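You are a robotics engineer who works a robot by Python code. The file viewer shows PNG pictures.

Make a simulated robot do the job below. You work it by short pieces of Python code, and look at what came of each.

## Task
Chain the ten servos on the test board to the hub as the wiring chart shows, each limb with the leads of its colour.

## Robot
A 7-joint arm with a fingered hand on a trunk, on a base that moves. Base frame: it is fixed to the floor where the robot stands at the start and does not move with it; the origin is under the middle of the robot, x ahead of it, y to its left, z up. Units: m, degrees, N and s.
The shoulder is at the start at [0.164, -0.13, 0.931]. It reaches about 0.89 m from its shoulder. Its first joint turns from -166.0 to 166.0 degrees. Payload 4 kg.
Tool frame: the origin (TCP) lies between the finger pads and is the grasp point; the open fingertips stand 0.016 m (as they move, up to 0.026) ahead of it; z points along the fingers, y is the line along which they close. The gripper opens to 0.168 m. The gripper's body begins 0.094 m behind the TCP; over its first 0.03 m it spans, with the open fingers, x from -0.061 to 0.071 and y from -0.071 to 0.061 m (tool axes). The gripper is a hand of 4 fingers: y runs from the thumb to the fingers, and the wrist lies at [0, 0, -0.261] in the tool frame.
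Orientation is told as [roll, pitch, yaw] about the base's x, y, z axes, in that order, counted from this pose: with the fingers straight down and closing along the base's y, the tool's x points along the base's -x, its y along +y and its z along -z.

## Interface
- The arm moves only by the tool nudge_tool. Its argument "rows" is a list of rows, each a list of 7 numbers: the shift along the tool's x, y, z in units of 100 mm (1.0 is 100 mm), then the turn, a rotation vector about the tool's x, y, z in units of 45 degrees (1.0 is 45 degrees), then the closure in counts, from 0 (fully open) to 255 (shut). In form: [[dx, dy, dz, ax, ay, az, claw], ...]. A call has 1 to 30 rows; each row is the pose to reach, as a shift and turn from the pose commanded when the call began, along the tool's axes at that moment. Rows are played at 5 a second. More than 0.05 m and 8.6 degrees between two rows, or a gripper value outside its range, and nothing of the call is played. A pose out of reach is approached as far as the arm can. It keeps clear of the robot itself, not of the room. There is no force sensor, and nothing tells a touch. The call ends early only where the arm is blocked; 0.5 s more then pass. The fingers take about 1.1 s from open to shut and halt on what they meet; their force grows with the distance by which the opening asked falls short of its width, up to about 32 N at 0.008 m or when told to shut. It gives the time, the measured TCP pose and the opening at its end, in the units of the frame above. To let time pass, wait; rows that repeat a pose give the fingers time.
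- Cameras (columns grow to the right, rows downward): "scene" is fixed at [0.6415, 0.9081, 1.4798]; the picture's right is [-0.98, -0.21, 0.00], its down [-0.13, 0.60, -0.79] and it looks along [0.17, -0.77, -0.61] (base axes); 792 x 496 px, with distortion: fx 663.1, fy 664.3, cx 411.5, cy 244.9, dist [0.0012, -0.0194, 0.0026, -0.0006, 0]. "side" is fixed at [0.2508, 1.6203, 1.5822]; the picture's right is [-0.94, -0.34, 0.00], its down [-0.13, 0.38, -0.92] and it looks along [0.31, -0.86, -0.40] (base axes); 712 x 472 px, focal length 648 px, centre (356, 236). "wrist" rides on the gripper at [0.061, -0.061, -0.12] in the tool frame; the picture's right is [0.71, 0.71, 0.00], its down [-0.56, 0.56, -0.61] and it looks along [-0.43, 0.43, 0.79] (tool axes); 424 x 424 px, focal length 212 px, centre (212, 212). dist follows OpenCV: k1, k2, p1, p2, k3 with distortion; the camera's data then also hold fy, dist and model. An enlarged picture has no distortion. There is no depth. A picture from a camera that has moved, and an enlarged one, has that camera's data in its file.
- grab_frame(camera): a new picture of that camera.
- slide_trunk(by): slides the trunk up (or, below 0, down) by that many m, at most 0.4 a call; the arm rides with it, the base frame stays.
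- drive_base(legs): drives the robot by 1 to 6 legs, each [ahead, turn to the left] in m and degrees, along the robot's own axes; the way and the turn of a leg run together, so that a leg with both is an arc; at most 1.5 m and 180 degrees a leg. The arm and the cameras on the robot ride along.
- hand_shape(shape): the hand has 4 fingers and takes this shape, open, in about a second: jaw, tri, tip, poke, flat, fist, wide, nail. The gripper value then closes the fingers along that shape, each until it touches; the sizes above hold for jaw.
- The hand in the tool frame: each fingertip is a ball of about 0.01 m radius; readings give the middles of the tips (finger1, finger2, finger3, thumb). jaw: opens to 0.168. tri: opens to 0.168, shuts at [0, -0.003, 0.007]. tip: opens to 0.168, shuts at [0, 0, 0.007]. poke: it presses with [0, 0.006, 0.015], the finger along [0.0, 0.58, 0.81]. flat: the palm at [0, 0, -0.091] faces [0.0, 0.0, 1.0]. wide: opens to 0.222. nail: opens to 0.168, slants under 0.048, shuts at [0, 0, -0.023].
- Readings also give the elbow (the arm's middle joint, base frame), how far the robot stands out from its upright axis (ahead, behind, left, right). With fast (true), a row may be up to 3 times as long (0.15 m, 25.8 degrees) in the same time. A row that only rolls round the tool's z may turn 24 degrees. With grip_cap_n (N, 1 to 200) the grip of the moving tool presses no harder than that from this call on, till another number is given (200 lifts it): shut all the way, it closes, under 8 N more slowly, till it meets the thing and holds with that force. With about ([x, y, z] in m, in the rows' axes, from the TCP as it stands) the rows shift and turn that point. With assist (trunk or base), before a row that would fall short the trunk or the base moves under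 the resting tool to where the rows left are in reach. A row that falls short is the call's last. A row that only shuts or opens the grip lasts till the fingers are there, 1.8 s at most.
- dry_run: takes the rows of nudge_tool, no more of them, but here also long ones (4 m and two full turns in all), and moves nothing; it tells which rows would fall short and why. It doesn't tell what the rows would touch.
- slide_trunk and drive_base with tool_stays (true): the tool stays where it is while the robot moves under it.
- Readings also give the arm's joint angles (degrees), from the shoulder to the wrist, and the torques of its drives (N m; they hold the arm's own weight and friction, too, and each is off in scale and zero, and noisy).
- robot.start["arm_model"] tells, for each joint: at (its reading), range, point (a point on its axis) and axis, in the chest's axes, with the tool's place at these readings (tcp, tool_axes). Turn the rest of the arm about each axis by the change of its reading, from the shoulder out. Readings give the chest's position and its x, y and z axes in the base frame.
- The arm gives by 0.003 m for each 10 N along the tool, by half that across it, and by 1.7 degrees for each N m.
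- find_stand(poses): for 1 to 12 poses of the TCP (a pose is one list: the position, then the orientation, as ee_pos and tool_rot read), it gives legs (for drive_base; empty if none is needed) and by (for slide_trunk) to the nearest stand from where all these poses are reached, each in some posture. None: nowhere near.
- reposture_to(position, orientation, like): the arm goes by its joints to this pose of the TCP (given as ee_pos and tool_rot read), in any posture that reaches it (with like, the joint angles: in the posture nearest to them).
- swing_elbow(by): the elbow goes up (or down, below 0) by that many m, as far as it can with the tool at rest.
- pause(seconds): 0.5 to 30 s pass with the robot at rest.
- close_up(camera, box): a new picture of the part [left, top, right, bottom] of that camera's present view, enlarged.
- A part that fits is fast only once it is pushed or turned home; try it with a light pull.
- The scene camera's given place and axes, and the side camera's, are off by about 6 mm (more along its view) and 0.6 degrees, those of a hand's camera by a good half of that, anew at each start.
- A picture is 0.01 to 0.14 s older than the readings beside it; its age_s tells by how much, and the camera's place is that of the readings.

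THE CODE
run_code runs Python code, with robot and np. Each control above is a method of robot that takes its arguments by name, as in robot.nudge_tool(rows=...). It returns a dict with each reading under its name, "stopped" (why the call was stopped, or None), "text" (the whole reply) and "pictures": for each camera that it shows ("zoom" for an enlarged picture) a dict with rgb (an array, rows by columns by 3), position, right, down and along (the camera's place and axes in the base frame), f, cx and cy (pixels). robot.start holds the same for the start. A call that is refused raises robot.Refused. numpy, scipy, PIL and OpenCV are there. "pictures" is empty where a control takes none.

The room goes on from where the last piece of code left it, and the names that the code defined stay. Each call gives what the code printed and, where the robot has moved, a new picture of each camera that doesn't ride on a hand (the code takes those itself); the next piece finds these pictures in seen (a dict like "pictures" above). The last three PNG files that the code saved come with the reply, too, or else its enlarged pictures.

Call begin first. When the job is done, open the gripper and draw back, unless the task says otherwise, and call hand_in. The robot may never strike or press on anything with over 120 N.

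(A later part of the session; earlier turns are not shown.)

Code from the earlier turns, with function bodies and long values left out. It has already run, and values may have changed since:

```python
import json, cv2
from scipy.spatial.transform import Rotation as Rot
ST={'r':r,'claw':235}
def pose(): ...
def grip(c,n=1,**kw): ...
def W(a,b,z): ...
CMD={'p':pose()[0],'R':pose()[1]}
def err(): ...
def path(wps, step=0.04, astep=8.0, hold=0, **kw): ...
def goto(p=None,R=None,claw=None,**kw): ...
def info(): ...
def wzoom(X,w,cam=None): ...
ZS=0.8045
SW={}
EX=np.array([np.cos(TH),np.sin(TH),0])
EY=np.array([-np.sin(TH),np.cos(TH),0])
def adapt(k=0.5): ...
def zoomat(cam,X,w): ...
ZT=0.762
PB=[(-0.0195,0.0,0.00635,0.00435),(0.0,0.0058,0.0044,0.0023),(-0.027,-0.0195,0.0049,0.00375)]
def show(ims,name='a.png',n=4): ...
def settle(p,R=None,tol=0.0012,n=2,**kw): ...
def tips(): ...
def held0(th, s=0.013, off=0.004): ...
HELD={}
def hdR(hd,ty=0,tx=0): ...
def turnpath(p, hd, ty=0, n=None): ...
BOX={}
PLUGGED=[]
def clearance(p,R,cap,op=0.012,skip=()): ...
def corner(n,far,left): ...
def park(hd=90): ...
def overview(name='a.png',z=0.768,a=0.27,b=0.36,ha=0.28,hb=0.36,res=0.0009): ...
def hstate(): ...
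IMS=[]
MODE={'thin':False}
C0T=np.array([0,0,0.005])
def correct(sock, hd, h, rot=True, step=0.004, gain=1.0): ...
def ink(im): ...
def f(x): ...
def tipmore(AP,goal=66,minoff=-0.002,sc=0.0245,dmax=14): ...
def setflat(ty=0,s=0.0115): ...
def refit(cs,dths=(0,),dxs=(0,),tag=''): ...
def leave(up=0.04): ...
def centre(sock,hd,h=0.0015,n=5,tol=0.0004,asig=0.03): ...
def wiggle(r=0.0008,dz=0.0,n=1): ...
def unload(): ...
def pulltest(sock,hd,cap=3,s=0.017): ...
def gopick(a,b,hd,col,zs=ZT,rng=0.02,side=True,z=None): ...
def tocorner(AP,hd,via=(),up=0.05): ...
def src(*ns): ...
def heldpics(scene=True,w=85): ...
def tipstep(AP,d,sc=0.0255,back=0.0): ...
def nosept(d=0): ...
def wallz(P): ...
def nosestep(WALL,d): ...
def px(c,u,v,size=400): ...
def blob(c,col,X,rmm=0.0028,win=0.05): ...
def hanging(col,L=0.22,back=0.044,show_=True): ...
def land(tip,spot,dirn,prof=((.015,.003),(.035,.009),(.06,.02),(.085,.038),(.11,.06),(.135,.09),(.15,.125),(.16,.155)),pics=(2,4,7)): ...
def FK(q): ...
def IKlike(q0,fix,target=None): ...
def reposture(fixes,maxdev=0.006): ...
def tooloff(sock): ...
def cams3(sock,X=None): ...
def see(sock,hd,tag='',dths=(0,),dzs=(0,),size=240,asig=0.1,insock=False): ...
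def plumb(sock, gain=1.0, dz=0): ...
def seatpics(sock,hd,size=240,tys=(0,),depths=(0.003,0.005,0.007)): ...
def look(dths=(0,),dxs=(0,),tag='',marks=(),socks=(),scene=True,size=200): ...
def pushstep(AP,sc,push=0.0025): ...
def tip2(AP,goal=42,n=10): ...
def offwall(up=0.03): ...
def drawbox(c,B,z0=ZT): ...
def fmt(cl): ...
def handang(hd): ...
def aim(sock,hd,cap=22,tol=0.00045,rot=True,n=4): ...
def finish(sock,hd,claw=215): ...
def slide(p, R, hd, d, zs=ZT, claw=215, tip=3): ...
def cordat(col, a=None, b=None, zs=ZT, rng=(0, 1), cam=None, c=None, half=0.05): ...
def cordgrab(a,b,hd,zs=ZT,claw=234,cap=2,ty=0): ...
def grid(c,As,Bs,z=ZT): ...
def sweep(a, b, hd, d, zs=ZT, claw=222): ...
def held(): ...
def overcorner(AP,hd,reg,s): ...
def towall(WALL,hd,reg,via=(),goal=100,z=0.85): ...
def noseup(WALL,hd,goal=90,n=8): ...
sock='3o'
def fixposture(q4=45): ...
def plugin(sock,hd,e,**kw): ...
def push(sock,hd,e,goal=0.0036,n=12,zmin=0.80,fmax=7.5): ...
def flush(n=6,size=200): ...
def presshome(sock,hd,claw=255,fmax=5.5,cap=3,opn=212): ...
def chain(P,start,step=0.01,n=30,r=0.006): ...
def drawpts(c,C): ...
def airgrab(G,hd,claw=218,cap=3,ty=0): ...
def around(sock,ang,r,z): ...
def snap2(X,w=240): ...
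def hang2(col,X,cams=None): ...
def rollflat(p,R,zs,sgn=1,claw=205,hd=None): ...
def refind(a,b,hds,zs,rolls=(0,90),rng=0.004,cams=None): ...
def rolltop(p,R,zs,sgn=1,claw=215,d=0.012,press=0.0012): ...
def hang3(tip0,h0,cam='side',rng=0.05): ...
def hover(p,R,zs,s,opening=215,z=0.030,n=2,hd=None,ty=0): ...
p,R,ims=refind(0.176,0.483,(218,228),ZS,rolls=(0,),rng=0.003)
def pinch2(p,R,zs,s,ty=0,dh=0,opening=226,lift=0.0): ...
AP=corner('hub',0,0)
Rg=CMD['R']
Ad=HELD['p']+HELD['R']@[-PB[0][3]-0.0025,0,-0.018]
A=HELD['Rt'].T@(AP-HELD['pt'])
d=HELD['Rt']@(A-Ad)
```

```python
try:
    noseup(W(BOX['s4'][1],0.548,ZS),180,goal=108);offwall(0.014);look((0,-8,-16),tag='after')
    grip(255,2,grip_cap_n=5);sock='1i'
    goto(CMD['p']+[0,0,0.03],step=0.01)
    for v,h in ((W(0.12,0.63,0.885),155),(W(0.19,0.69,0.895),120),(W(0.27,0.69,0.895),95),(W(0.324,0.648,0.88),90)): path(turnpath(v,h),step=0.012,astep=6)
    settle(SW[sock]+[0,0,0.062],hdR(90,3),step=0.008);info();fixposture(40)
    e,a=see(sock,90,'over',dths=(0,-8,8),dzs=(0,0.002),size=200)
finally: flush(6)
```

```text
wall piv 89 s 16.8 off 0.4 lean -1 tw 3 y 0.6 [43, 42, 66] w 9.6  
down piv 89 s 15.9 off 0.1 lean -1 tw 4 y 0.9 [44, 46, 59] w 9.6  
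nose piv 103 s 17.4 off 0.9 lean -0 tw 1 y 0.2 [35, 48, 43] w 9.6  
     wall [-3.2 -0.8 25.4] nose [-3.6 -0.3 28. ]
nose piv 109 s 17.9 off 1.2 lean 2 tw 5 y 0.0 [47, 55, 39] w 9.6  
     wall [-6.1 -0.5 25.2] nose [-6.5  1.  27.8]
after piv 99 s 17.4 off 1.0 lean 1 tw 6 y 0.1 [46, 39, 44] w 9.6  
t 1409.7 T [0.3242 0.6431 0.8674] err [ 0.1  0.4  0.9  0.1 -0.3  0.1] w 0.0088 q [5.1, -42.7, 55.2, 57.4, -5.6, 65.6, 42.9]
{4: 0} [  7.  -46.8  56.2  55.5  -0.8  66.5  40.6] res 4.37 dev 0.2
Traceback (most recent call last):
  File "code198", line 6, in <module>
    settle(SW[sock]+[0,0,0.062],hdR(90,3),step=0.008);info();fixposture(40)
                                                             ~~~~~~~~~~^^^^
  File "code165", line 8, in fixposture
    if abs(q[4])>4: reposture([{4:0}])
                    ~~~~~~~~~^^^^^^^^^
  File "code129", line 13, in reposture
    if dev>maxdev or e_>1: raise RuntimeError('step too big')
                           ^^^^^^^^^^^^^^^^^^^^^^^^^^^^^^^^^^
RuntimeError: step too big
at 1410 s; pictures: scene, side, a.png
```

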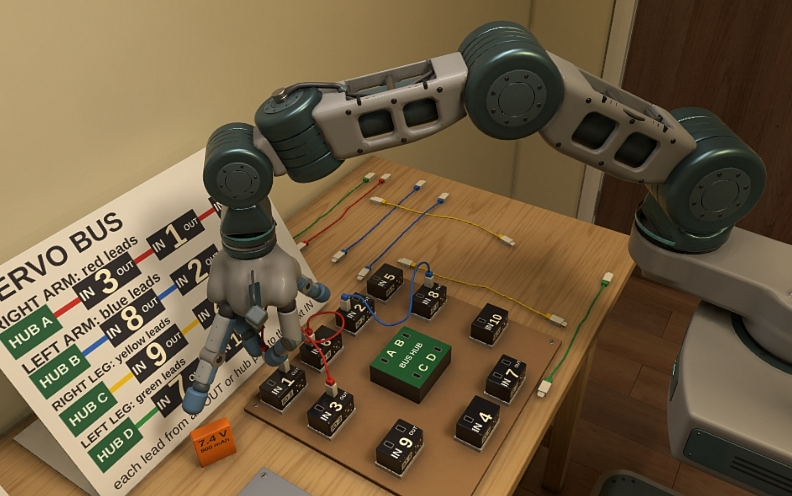

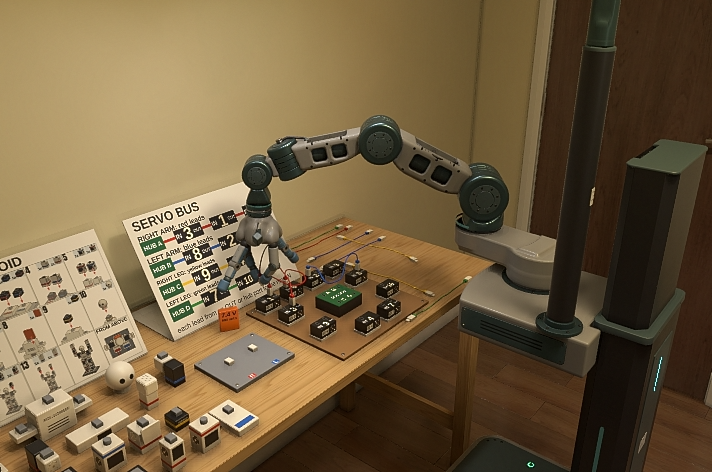

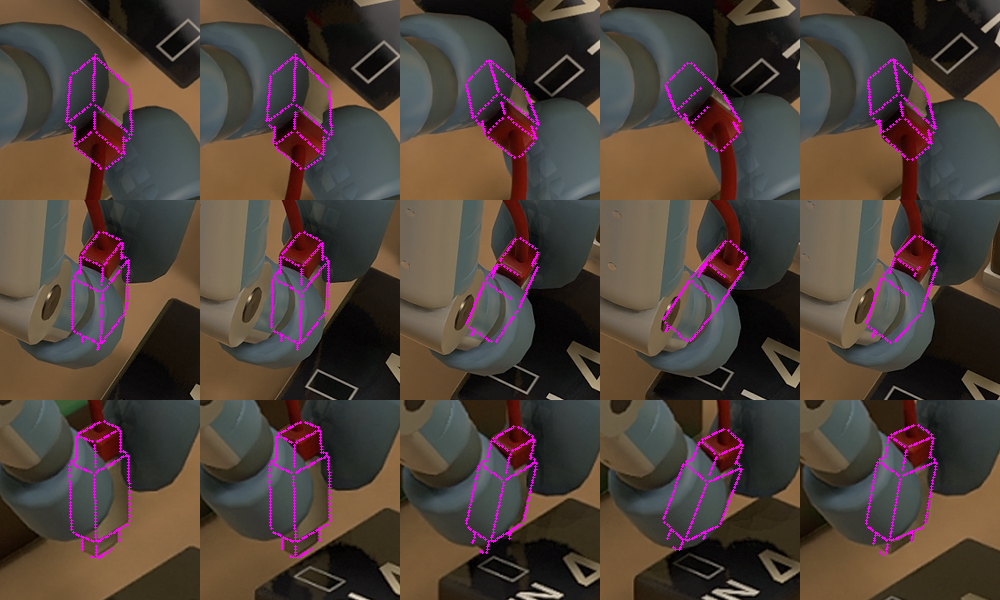

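```python
grip(255,4,grip_cap_n=22)
e,a=see(sock,90,'over',dths=(0,-8,8),dzs=(0,0.002),size=300);flush(1,300)
for ty in (0,2,3,4,6,8):
    for dh in (0,4):
        Rg=hdR(90+dh,ty);print(ty,dh,fmt(clearance(SW[sock]+[0,0,hstate()[1]+0.001]-Rg@C0T,Rg,25)))
```

```text
over tip [ 0.4 -3.2 34.2] ang [-0.2 -5.   2.6] | piv 98 s 17.1 off 1.0 [47, 52, 61] errz 1.1 w 7.8 
0 0 {'rear': (-7.6, 'plug6i'), 'pinch': (7.6, 's1'), 'front': (-3.7, 'bat')}
0 4 {'rear': (-7.9, 'plug6i'), 'pinch': (7.6, 's1'), 'front': (-3.7, 'bat')}
2 0 {'rear': (-7.3, 'plug6i'), 'pinch': (7.6, 's1'), 'front': (-0.4, 'bat')}
2 4 {'rear': (-7.5, 'plug6i'), 'pinch': (7.6, 's1'), 'front': (-0.4, 'bat')}
3 0 {'rear': (-7.1, 'plug6i'), 'pinch': (7.6, 's1'), 'front': (1.2, 'bat')}
3 4 {'rear': (-7.4, 'plug6i'), 'pinch': (7.6, 's1'), 'front': (1.2, 'bat')}
4 0 {'rear': (-7.8, 'plug6i'), 'pinch': (7.6, 's1'), 'front': (2.9, 'bat')}
4 4 {'rear': (-8.0, 'plug6i'), 'pinch': (7.6, 's1'), 'front': (2.9, 'bat')}
6 0 {'rear': (-8.2, 'plug6i'), 'pinch': (7.5, 's1'), 'front': (6.2, 'bat')}
6 4 {'rear': (-8.5, 'plug6i'), 'pinch': (7.5, 's1'), 'front': (6.2, 'bat')}
8 0 {'rear': (-7.9, 'plug6i'), 'pinch': (7.5, 's1'), 'front': (9.4, 'bat')}
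8 4 {'rear': (-8.1, 'plug6i'), 'pinch': (7.5, 's1'), 'front': (9.4, 'bat')}
at 1411 s; pictures: scene, side, a.png
```

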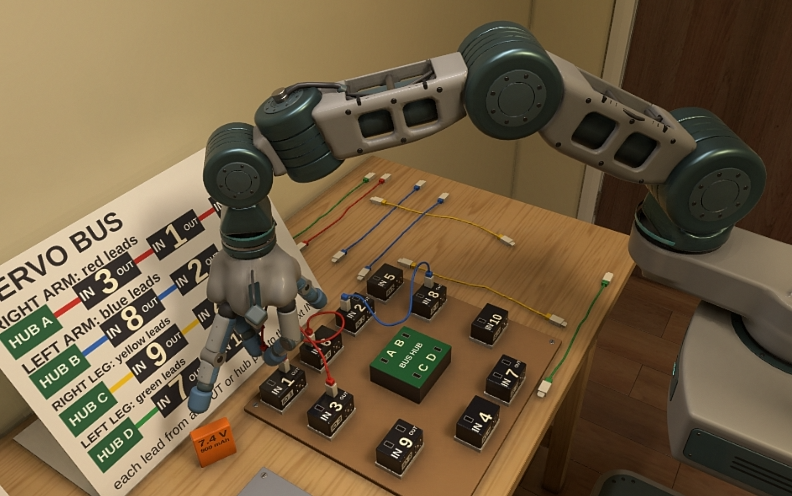

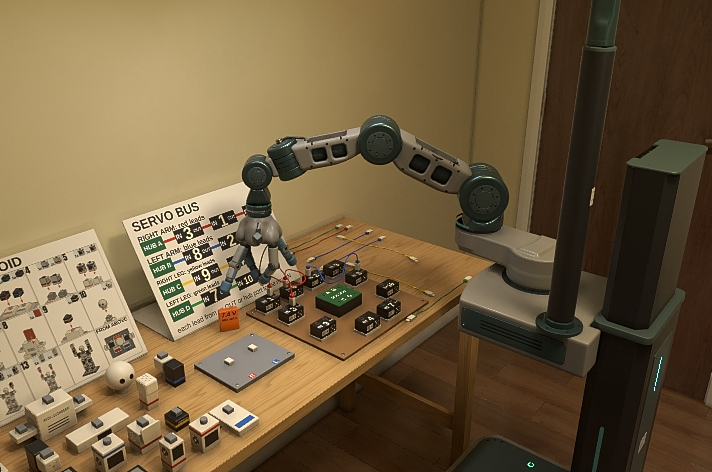

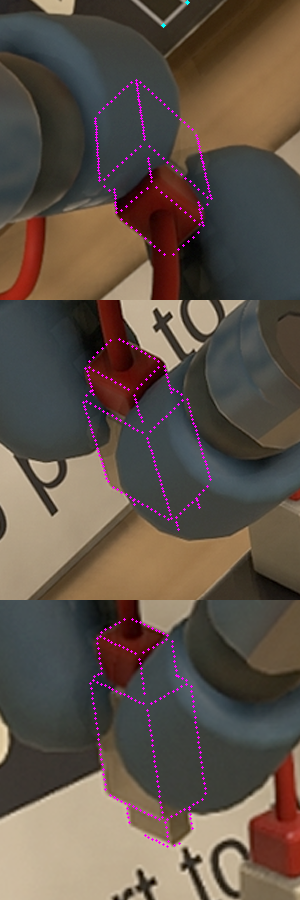

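```python
def sides(): t=np.array(ST['r']['fingertips'])*1000;return 'front %s rear %s'%(np.round(t[0,[0,2]]),np.round(t[2,[0,2]]))
def aim2(sock,hd,Rh,cap=22,tol=0.00045,n=4,low=3):
    # hand orientation given; come down with a light squeeze and tighten at the mouth
    grip(255,4,grip_cap_n=low);goto(None,Rh,astep=3,hold=1);e,a=see(sock,hd,'over',dths=(0,-4,4),size=200)
    correct(sock,hd,0.010,rot=False,step=0.006);e,a=see(sock,hd,'10mm',dths=(0,-4,4),size=200)
    correct(sock,hd,0.002,rot=False);grip(255,5,grip_cap_n=cap);e,a=see(sock,hd,'firm',dzs=(0,0.002),asig=0.05,size=200);print(sides(),np.round(err(),1))
    for i in range(n):
        correct(sock,hd,0.0015,rot=False,gain=0.8);e,a=see(sock,hd,'ctr',asig=0.03,size=200)
        if np.abs(e[:2]).max()<tol and e[2]<0.003: break
    print('hand',handang(hd),'clear at 4 mm deep',fmt(clearance(CMD['p']-[0,0,e[2]+0.004],CMD['R'],25)),sides())
    return e,a
try: e,a=aim2(sock,90,hdR(90,5.5)@Rot.from_euler('z',-1.5,degrees=True).as_matrix())
finally: flush(7)
info()
```

```text
over tip [-0.  -1.3 33.6] ang [-1.  -2.3  1.6] | piv 98 s 15.6 off 0.2 [40, 54, 69] errz -1.0 w 7.5 
10mm tip [-0.8 -0.4 10.4] ang [-0.7 -3.4 -1. ] | piv 99 s 16.1 off 0.2 [48, 56, 59] errz -0.2 w 7.5 
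firm tip [0.1 0.9 2.4] ang [ 0.5 -1.2 -0.3] | piv 96 s 16.1 off 0.3 [46, 49, 71] errz 0.5 w 6.7 
front [106.   1.] rear [-109.   -0.] [ 0.4  0.9  0.5 -0.3 -0.3  0.3]
ctr tip [0.1 0.6 1.3] ang [-0.2  0.6  0.1] | piv 95 s 16.0 off 0.2 [46, 57, 69] errz 0.0 w 7.3 
ctr tip [-0.9  0.6  1.7] ang [0.7 2.  0.4] | piv 93 s 16.4 off 0.3 [49, 63, 74] errz 0.7 w 7.2 
ctr tip [0.5 0.6 1.6] ang [0.6 2.8 0.3] | piv 92 s 16.1 off 0.1 [49, 60, 71] errz 1.0 w 6.7 
ctr tip [0.4 0.6 1.4] ang [0.5 4.2 0.4] | piv 91 s 16.3 off 0.1 [48, 66, 73] errz 0.8 w 6.7 
hand [-0.1  5.5 -1.5] clear at 4 mm deep {'rear': (-8.3, 'plug6i'), 'pinch': (8.1, 's1'), 'front': (6.0, 'bat')} front [97.  5.] rear [-98.   4.]
t 1421.4 T [0.3257 0.6416 0.8343] err [ 0.6 -0.6  0.8 -0.3 -0.2  0.3] w 0.0067 q [7.1, -43.6, 57.4, 60.2, -8.1, 58.8, 42.6]
at 1422 s; pictures: scene, side, a.png
```

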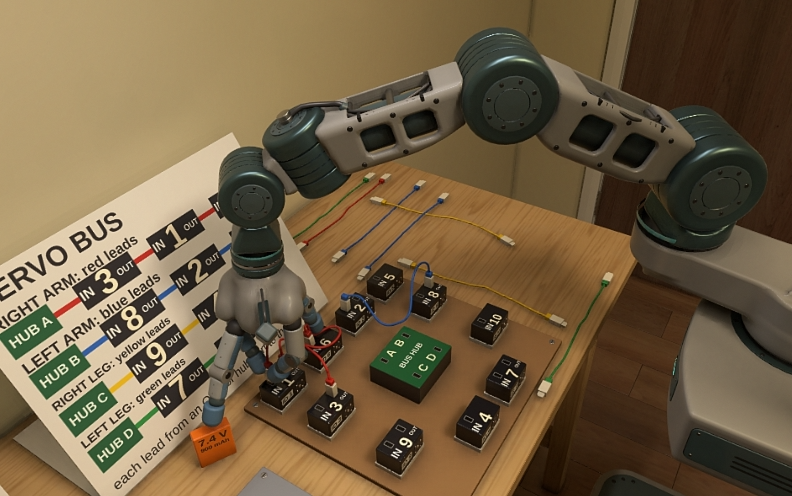

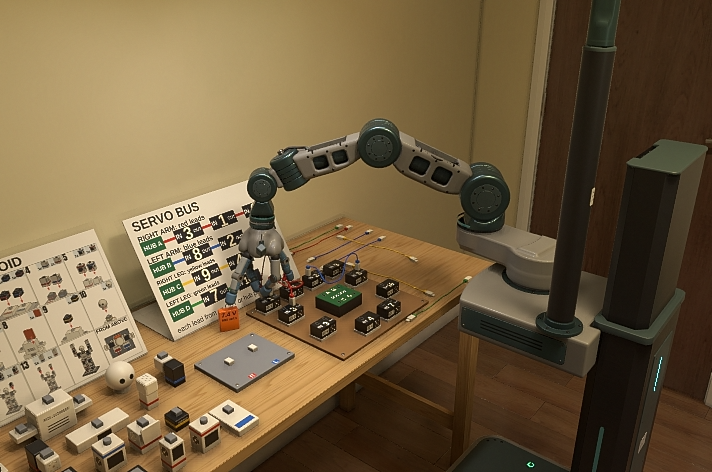

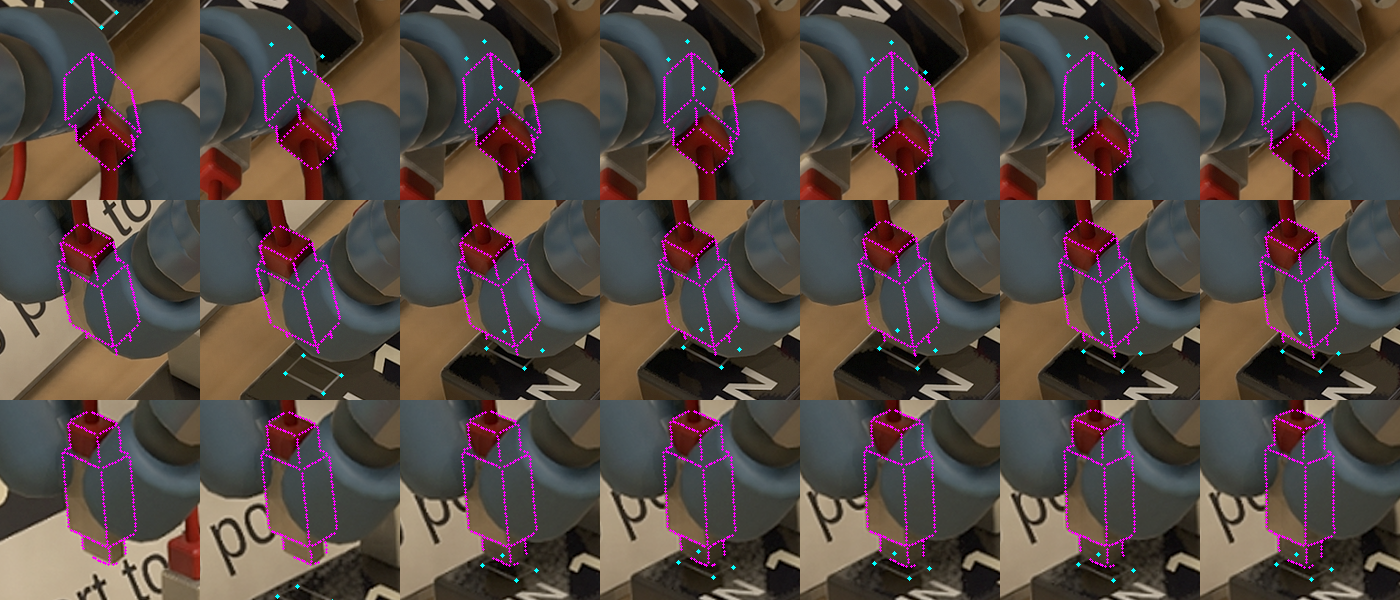

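```python
e=np.array([0.0,-0.0018,0.001])
try:
    e,a=push(sock,90,e,n=8,zmin=0.8268)
finally: flush(8)
print(sides())
```

```text
down tip [-1.2  1.1  0.4] ang [3.8 1.6 1.2] | piv 93 s 15.3 off 0.0 [39, 56, 74] errz 3.8 w 7.2 
lift tip [-0.2  1.   3.1] ang [2.  1.2 1.4] | piv 94 s 16.5 off 0.1 [50, 53, 72] errz -0.5 w 6.0 
down tip [ 0.1 -0.4 -0.5] ang [3.2 1.9 1.7] | piv 93 s 14.9 off -0.2 [45, 56, 71] errz 2.4 w 6.5 
push tip [-0.1  0.9 -0.4] ang [6.1 3.  1.2] | piv 92 s 15.5 off 0.1 [44, 64, 74] errz 2.2 w 7.5 
push tip [-0.2  0.9 -0.4] ang [5.5 3.7 0.8] | piv 92 s 14.6 off -0.3 [48, 59, 68] errz 3.7 w 7.5 
lift tip [-0.3  1.   0.4] ang [4.9 5.2 1.4] | piv 90 s 16.1 off -0.2 [48, 67, 76] errz 1.4 w 6.0 
down tip [-0.1  0.8 -0.2] ang [5.1 6.9 1.1] | piv 88 s 14.7 off -0.6 [46, 60, 69] errz 1.0 w 6.7 
push tip [-0.4  0.8  0. ] ang [5.4 6.6 0.5] | piv 88 s 14.1 off -1.0 [46, 62, 63] errz 2.5 w 6.8 
z 0.8304 w 6.8 side x 96 z 4.9 | f2 [-0.5 10.4  6.7] th [-0.4 -8.6  4.9]
front [96.  5.] rear [-99.   4.]
at 1439 s; pictures: scene, side, a.png
```

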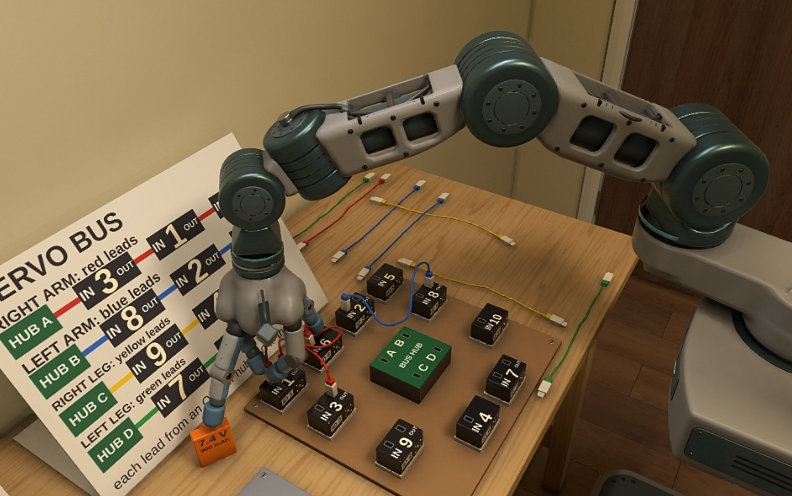

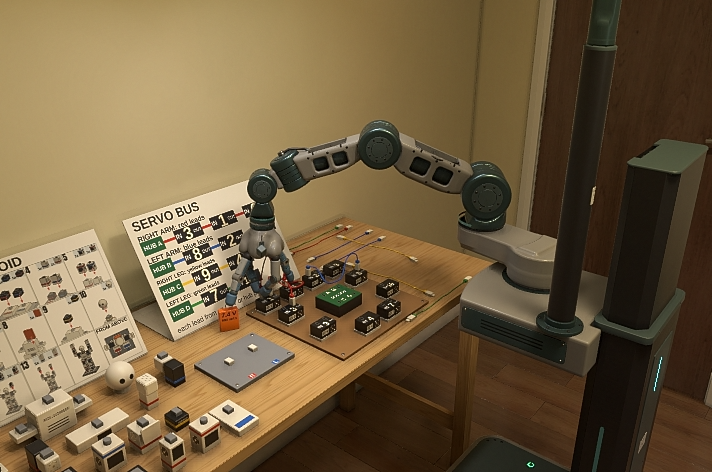

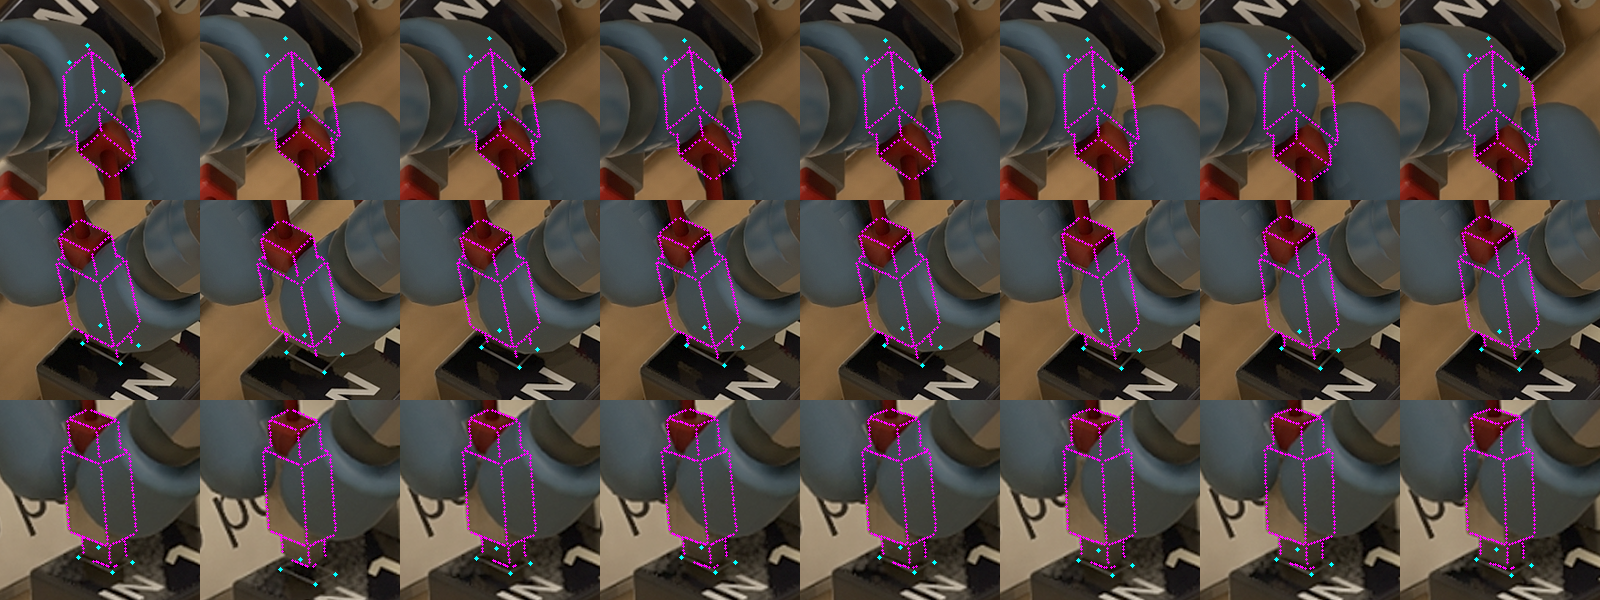

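```python
BIAS=np.array([-0.0002,0.0005])
def push(sock,hd,e,a=None,goal=0.0036,n=12,zmin=0.80,fmax=7.5,state='air'):
    Rh=hdR(hd)
    for i in range(n):
        ez=err()[2];eb=e[:2]-BIAS
        if state=='air':
            goto(CMD['p']-(eb[0]*EX+eb[1]*EY)*0.8,step=0.001,hold=1);wiggle(0.0006,max(e[2],0)+0.0015);state='down';tag='down'
        elif e[2]>0.0002 and ez>2.4 and (np.abs(eb).max()>0.0007 or ez>4.5):
            goto(CMD['p']+[0,0,ez/1000+0.003],step=0.002);goto(CMD['p']-(eb[0]*EX+eb[1]*EY)*0.5,hold=2);state='air';tag='lift'
        else:
            L=hstate()[1]+0.007;d=Rh@np.array([np.radians(a[1]),-np.radians(a[0]),0])*L*0.7
            if e[2]<0.0006: goto(CMD['p']+np.clip(d,-0.0015,0.0015),step=0.001)
            wiggle(0.0007,0.002 if ez<3 else 0.0012);tag='push'
        e,a=see(sock,hd,tag,dzs=(0,0.0015),insock=(state!='air'),asig=0.05,size=200)
        if e[2]<-goal or hstate()[1]<0.0072 or err()[2]>fmax or pose()[0][2]<zmin: break
    print('z %.4f'%pose()[0][2],sides());return e,a
e[2]=-0.0001
try: e,a=push(sock,90,e,a,n=7,zmin=0.8262,state='down')
finally: flush(8)
```

```text
push tip [-0.5  0.8 -0.8] ang [4.4 5.  1. ] | piv 90 s 14.9 off -0.2 [47, 59, 76] errz 4.2 w 6.8 
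push tip [-0.7  0.8 -2.5] ang [4.6 4.  0.7] | piv 91 s 16.3 off 0.5 [51, 59, 68] errz 3.1 w 6.8 
push tip [-0.9  0.7 -2.9] ang [3.5 0.9 0.5] | piv 94 s 14.5 off -0.1 [43, 53, 64] errz 5.2 w 6.8 
push tip [-1.3  0.9 -3.1] ang [2.9 0.8 1.3] | piv 94 s 14.3 off -0.2 [41, 54, 60] errz 5.7 w 6.6 
push tip [-1.2  0.6 -5.5] ang [2.1 0.1 0.1] | piv 95 s 15.2 off 0.2 [43, 51, 59] errz 5.6 w 6.6 
z 0.8267 front [96.  5.] rear [-101.    4.]
at 1450 s; pictures: scene, side, a.png
```

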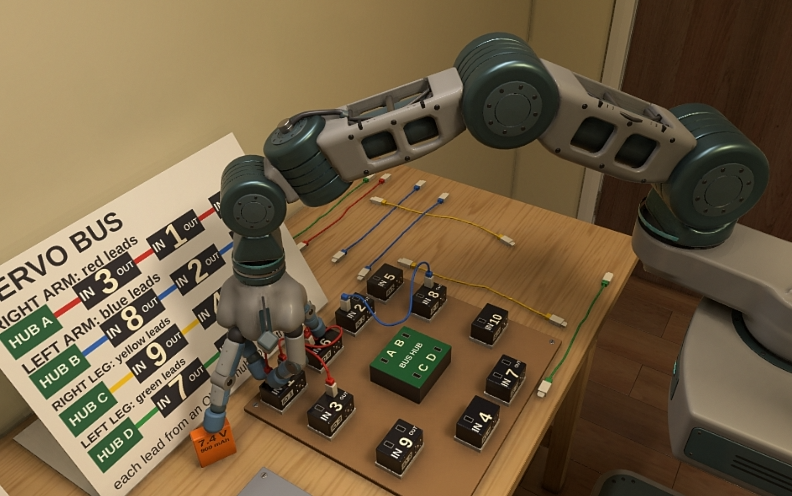

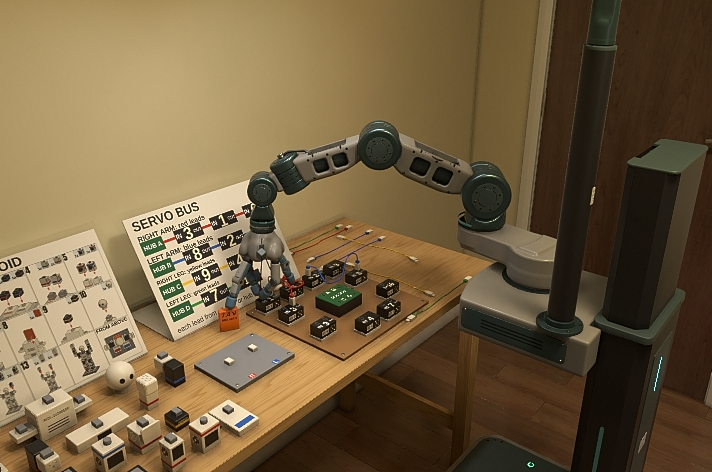

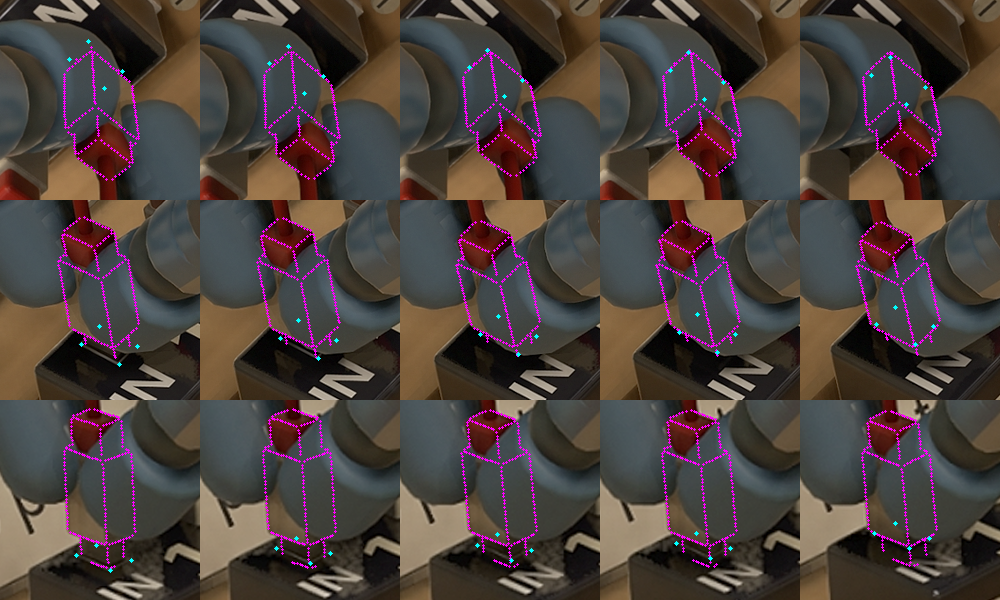

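```python
try: finish(sock,90)
finally: flush(3,260)
goto(CMD['p']+[0,0,0.08],step=0.01,claw=200,hold=1)
path([(W(0.2,0.45,0.96),None,None)]);park(90);overview('b.png');print(PLUGGED)
```

```text
insock tip [-0.3  0.2 -5.9] ang [-1.9 -1.9 -0.9] | piv 97 s 30.2 off 0.9 y -0.5 [108, 100, 115]
insock tip [-0.5  0.  -5.9] ang [-0.1 -2.7  0.7] | piv 93 s 41.4 off -0.7 y -0.0 [53, 78, 123]
   press z/errz/dT 0.8502/3.6/1.2 0.8490/4.4/3.5 0.8483/5.7/5.4 w 0.0
insock tip [-0.3  0.2 -6.5] ang [-0.3 -2.6  0.2] | piv 92 s 44.0 off -1.6 y 0.0 [115, 113, 119]
DEPTH 6.5
['8o', '2i', '6i', '1o', '3o', '1i']
at 1468 s; pictures: scene, side, a.png, b.png
```

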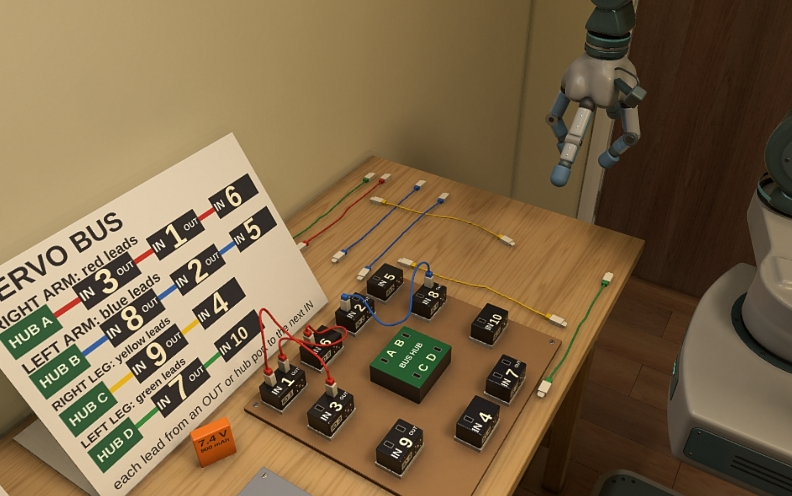

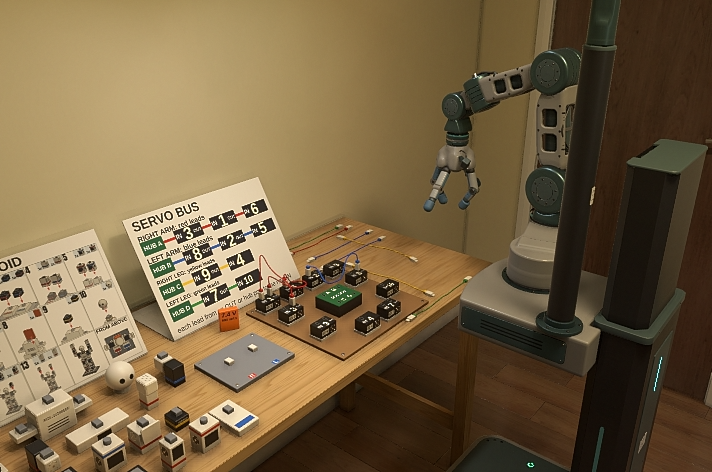

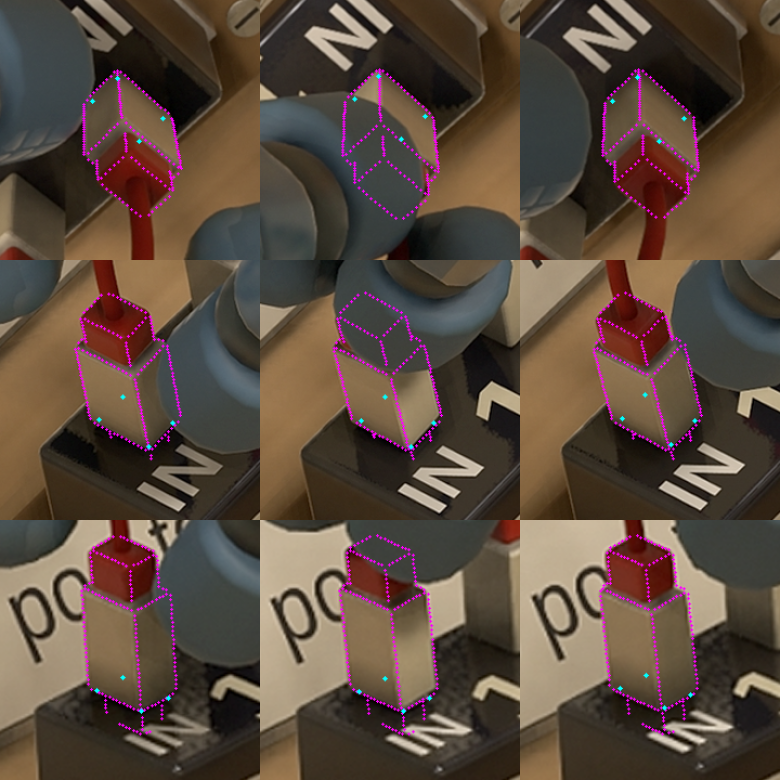

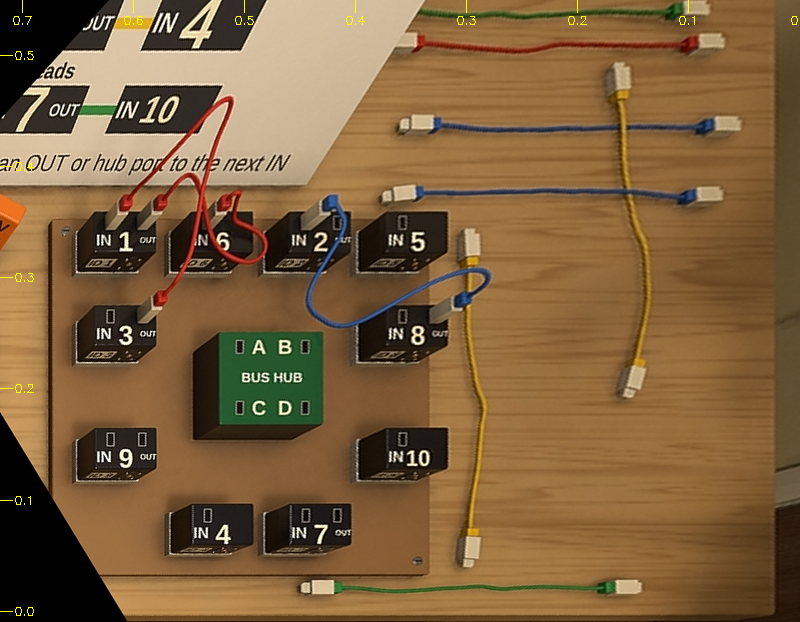

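```python
ST['reg']=None
sweep(0.092,0.2935,180,(0.0,-0.03),claw=238)
p,R=gopick(0.057,0.275,182,'yellow',rng=0.02)
```

```text
[ 1.1 -0.2  1.1 -0.3 -0.1  0.1] w 10.9 side x 119 z -8.0 | f2 [-0.5 11.6  5.2] th [  0.9 -12.9   6.1]
guess 1.59 0.0562 0.2794 -180
centre [0.056  0.2798 0.7644] heading -178.8 down 0.2 widthaxis az 91.2 el -0.6 [152, 120]
at 1487 s; pictures: scene, side, b.png
```

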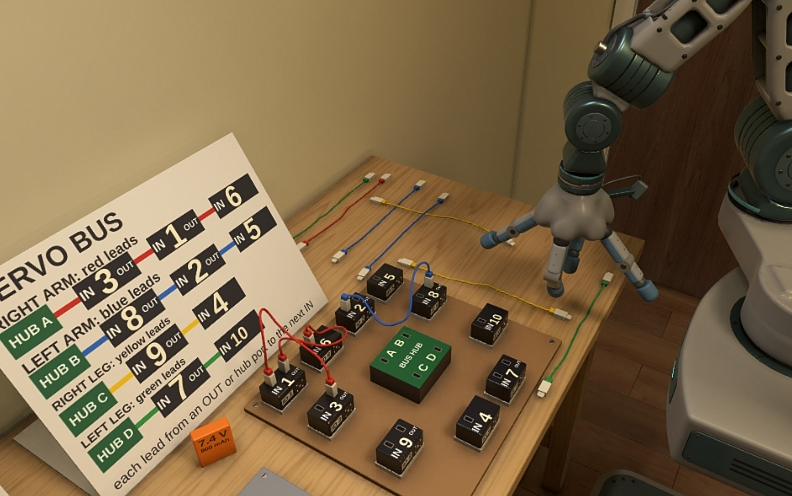

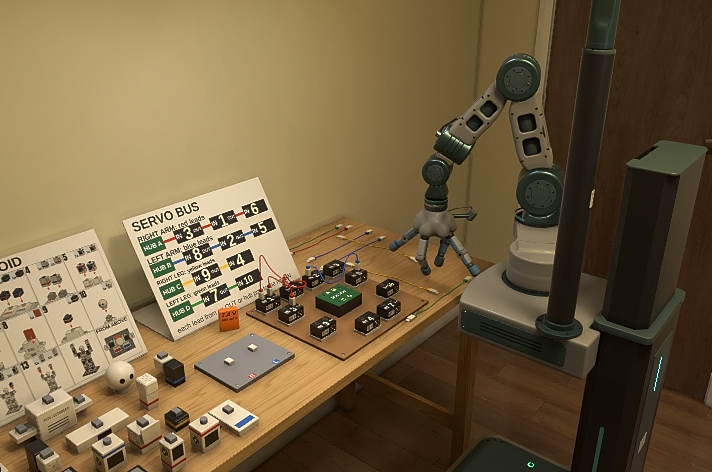

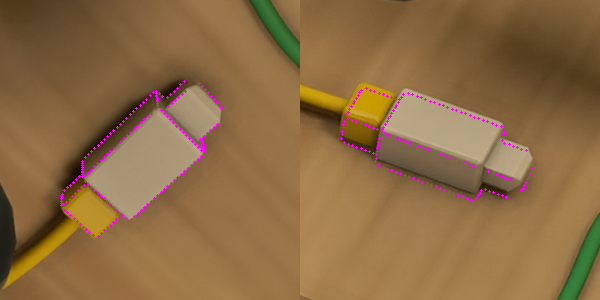

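```python
pinch2(p,R,ZT,0.0135,lift=0.012)
AP=corner('s10',0,1);hd=138
goto(W(0.078,0.28,0.835),step=0.012);held()
path(turnpath(W(0.095,0.34,0.838),156),step=0.012);held()
try:
    overcorner(AP,hd,'10i',0.0135);tip2(AP)
    leave(0.04);keep=IMS[-3:];IMS.clear();towall(W(0.180,BOX['hub'][2],ZS),90,'D',goal=102);IMS[:]=keep+IMS[-4:]
finally: flush(8)
info()
```

```text
{'rear': (15.8, 'table'), 'front': (15.8, 'table')}
pinch [ 0.  -0.1  0.5  0.   0.   0.1] -0.8 w 22.0 side x 121 z -10.0 | f2 [-0.5 20.4  6.2] th [  0.  -17.6   6.5]
  up w 10.2 side x 124 z -13.8 | f2 [ 0.3 14.8  6.4] th [  0.6 -14.1   7. ]
over piv -2 s 12.9 off 8.1 lean 1 tw 1 y -1.0 [77, 96, 97] w 8.7  apex [-10.2  -1.3 -16.7]
push 16 piv 6 s 13.5 off 6.7 lean 1 tw -3 y -0.4 [79, 105, 86] w 9.2  apex [ -4.2   0.9 -16.2]
push 17 piv 17 s 13.9 off 4.8 lean 1 tw -5 y -0.6 [85, 105, 108] w 9.2  apex [ -3.8  -0.8 -16.8]
push 17 piv 23 s 13.5 off 2.8 lean 0 tw -3 y 0.1 [95, 108, 103] w 8.9  apex [ -3.7  -0.4 -17.6]
push 26 piv 33 s 13.5 off 2.6 lean 0 tw -4 y 0.0 [83, 79, 88] w 9.1  apex [ -3.7   2.  -25. ]
push 26 piv 47 s 13.2 off 2.7 lean 3 tw -5 y -0.0 [87, 79, 66] w 8.4  apex [ -3.6   0.4 -25.1]
push 26 piv 62 s 13.5 off 2.5 lean 2 tw -5 y -0.2 [80, 97, 57] w 8.4  apex [ -3.7   0.2 -25. ]
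push 26 piv 74 s 12.7 off 1.0 lean 2 tw -4 y 0.2 [74, 81, 71] w 8.4  apex [ -3.4  -0.1 -25.4]
carried piv 64 s 12.9 off 1.1 lean 2 tw -2 y -0.1 [76, 79, 58] w 8.4  
wall piv 64 s 12.5 off 0.6 lean 3 tw -1 y 0.3 [76, 63, 60] w 8.4  
down piv 64 s 12.6 off 0.8 lean 3 tw -2 y 0.3 [80, 76, 61] w 8.4  
nose piv 71 s 11.8 off -0.6 lean -1 tw 1 y 1.4 [52, 54, 76] w 8.4  
     wall [ 5.6 -0.7 20.5] nose [ 8.5 -1.5 20.7]
nose piv 80 s 11.5 off 0.1 lean 1 tw 2 y 1.2 [43, 70, 60] w 8.4  
     wall [ 3.1 -0.6 20.9] nose [ 5.3 -0.9 21.6]
nose piv 85 s 12.1 off 0.6 lean 0 tw 0 y 0.7 [42, 65, 44] w 8.4  
     wall [ 0.4 -0.4 19.7] nose [ 3.1 -0.7 22.8]
nose piv 97 s 13.0 off 2.3 lean 1 tw 0 y 0.1 [40, 56, 48] w 8.4  
     wall [-1.9 -0.3 19.1] nose [-2.3  0.2 23.7]
nose piv 102 s 12.3 off 2.2 lean -0 tw -1 y 0.4 [40, 62, 48] w 8.4  
     wall [-3.6 -0.7 20.5] nose [-3.6 -0.5 22.7]
after piv 94 s 11.9 off 1.9 lean 2 tw -1 y 0.4 [50, 63, 64] w 8.4  
t 1531.1 T [0.179  0.4608 0.8388] err [-1.  -0.8 -0.8 -0.1  0.1  0.1] w 0.0084 q [33.1, -71.8, 25.6, 113.2, 0.0, 41.1, 39.0]
at 1531 s; pictures: scene, side, a.png
```

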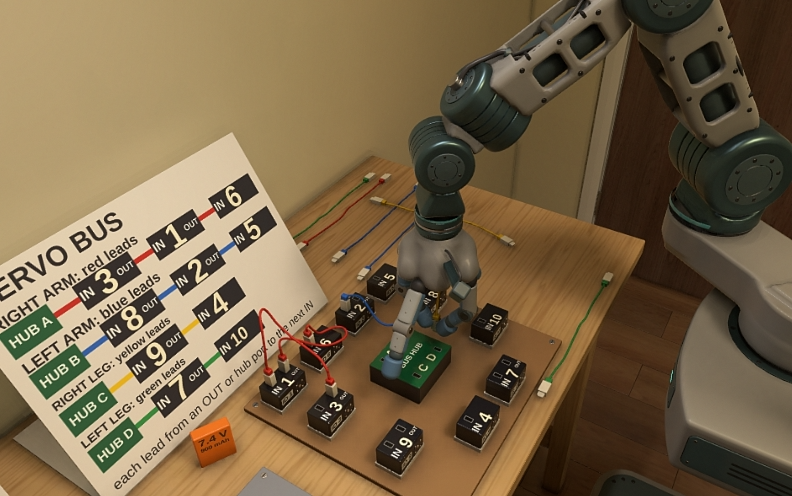

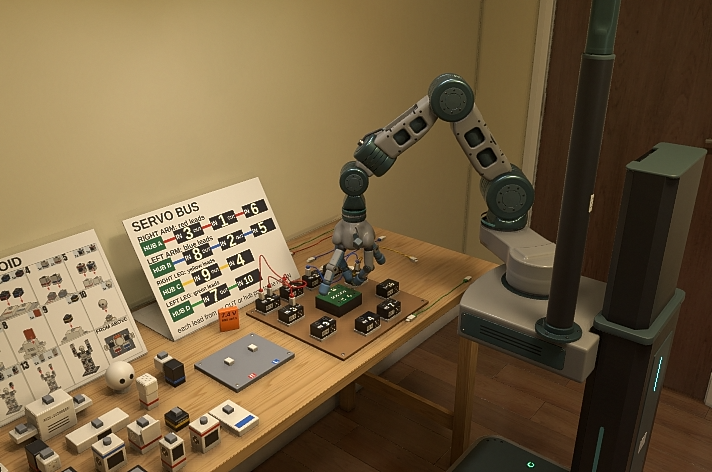

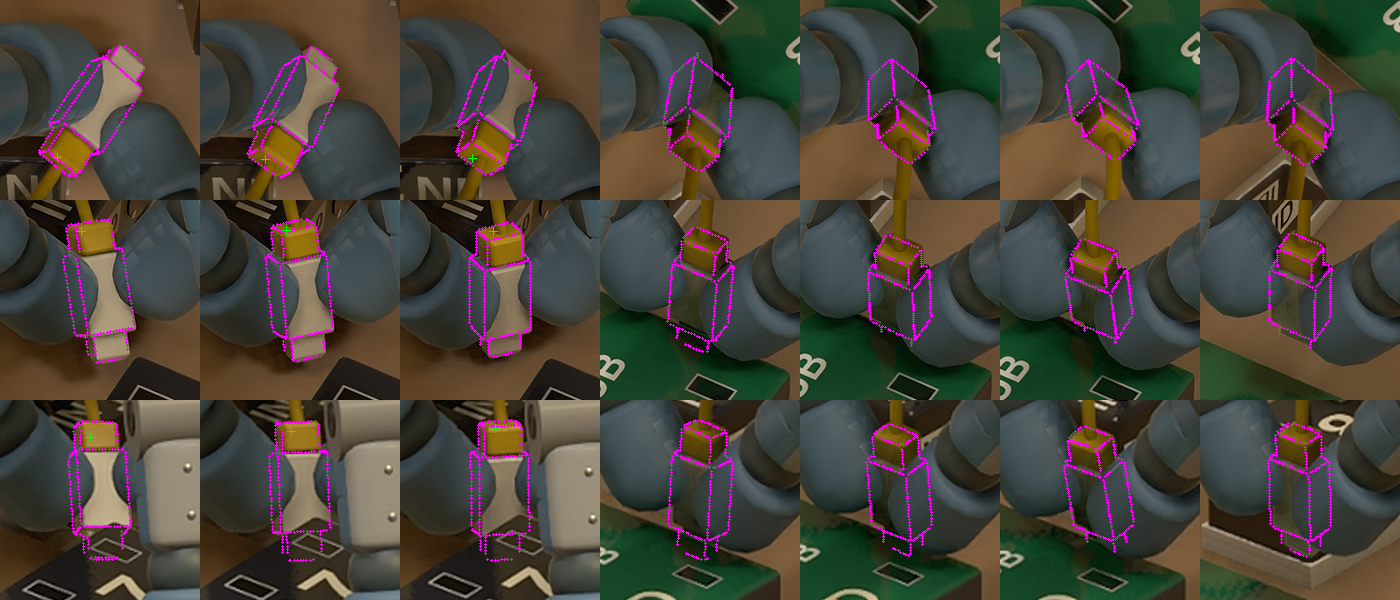

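```python
grip(255,3,grip_cap_n=8);I=[]
for w_ in [(0.19,0.42,0.90),(0.22,0.35,0.97),(0.25,0.32,1.03),(0.23,0.31,1.08)]:
    goto(W(*w_),step=0.012,hold=1);held()
    I+=snap2(W(0.25,0.33,0.88),330)[:1]
robot.pause(seconds=1.5)
print(ST['r']['joint angles'],ST['r']['grip_width'],np.round(err(),1))
show(I,'b.png')
tip,h=hanging('yellow',back=0.045)
```

```text
[37.8, -53.1, 6.2, 88.5, 4.7, 85.3, 11.0] 0.0056 [ 0.3 -0.8 -0.6  0.  -0.4  0.1]
boot [0.2512 0.2758 0.8897] [0.0001 0.0002 0.0001] [np.float64(4.5), np.float64(4.9), np.float64(4.1)]
hang tip [0.2516 0.2755 0.8584] rel tool [-32.  21. 221.] thin axis heading 11 [106, 110]
at 1545 s; pictures: scene, side, b.png, a.png
```

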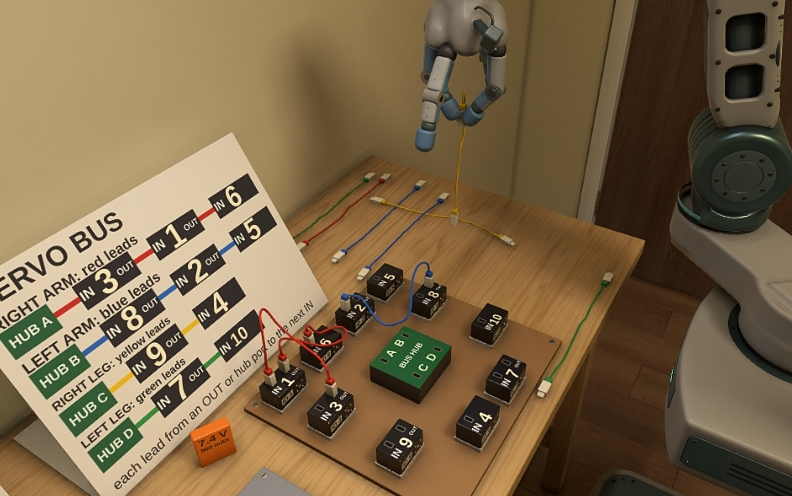

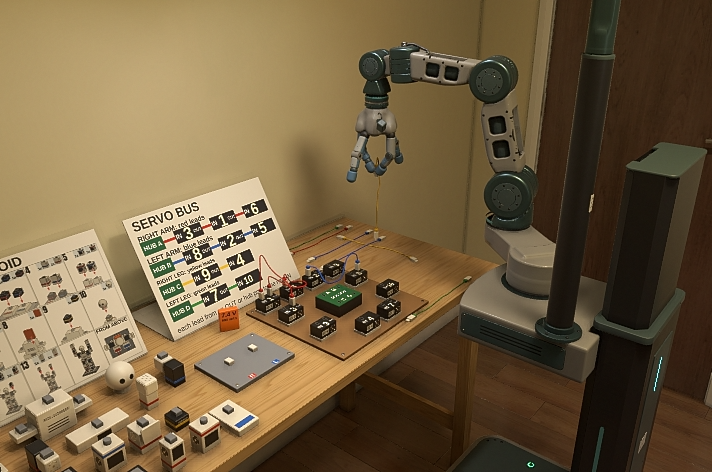

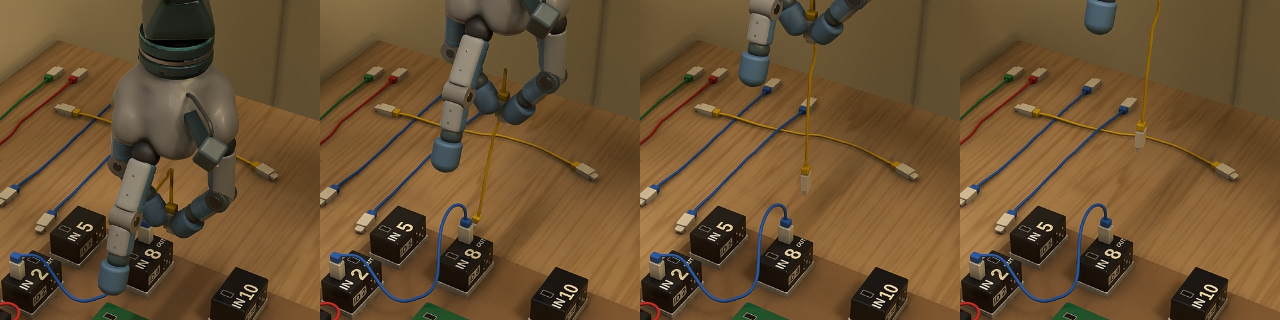

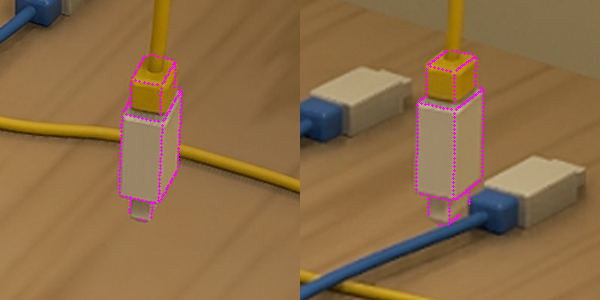

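```python
path(turnpath(W(0.14,0.34,1.08),90),step=0.012);held()
path(turnpath(W(0.12,0.55,1.08),180),step=0.012,astep=5);held()
path(turnpath(W(0.07,0.72,1.07),270),step=0.012,astep=5,hold=2);held()
robot.pause(seconds=2.5)
print(ST['r']['joint angles'],ST['r']['grip_width'],np.round(err(),1))
p,R=pose();X=p+R@[-0.04,0.01,0.19]
show([wzoom(X,160)['rgb'],cv2.resize(zoomat('side',X,130)['rgb'][:,120:592],(424,424)),cv2.resize(zoomat('scene',X,200)['rgb'][:,147:645],(424,424))],'b.png',n=3)
```

```text
[1.5, -70.1, 24.8, 65.6, -6.3, 89.9, -104.9] 0.0064 [ 0.9  2.1 -2.8 -0.1  0.3  0.2]
at 1559 s; pictures: scene, side, b.png
```

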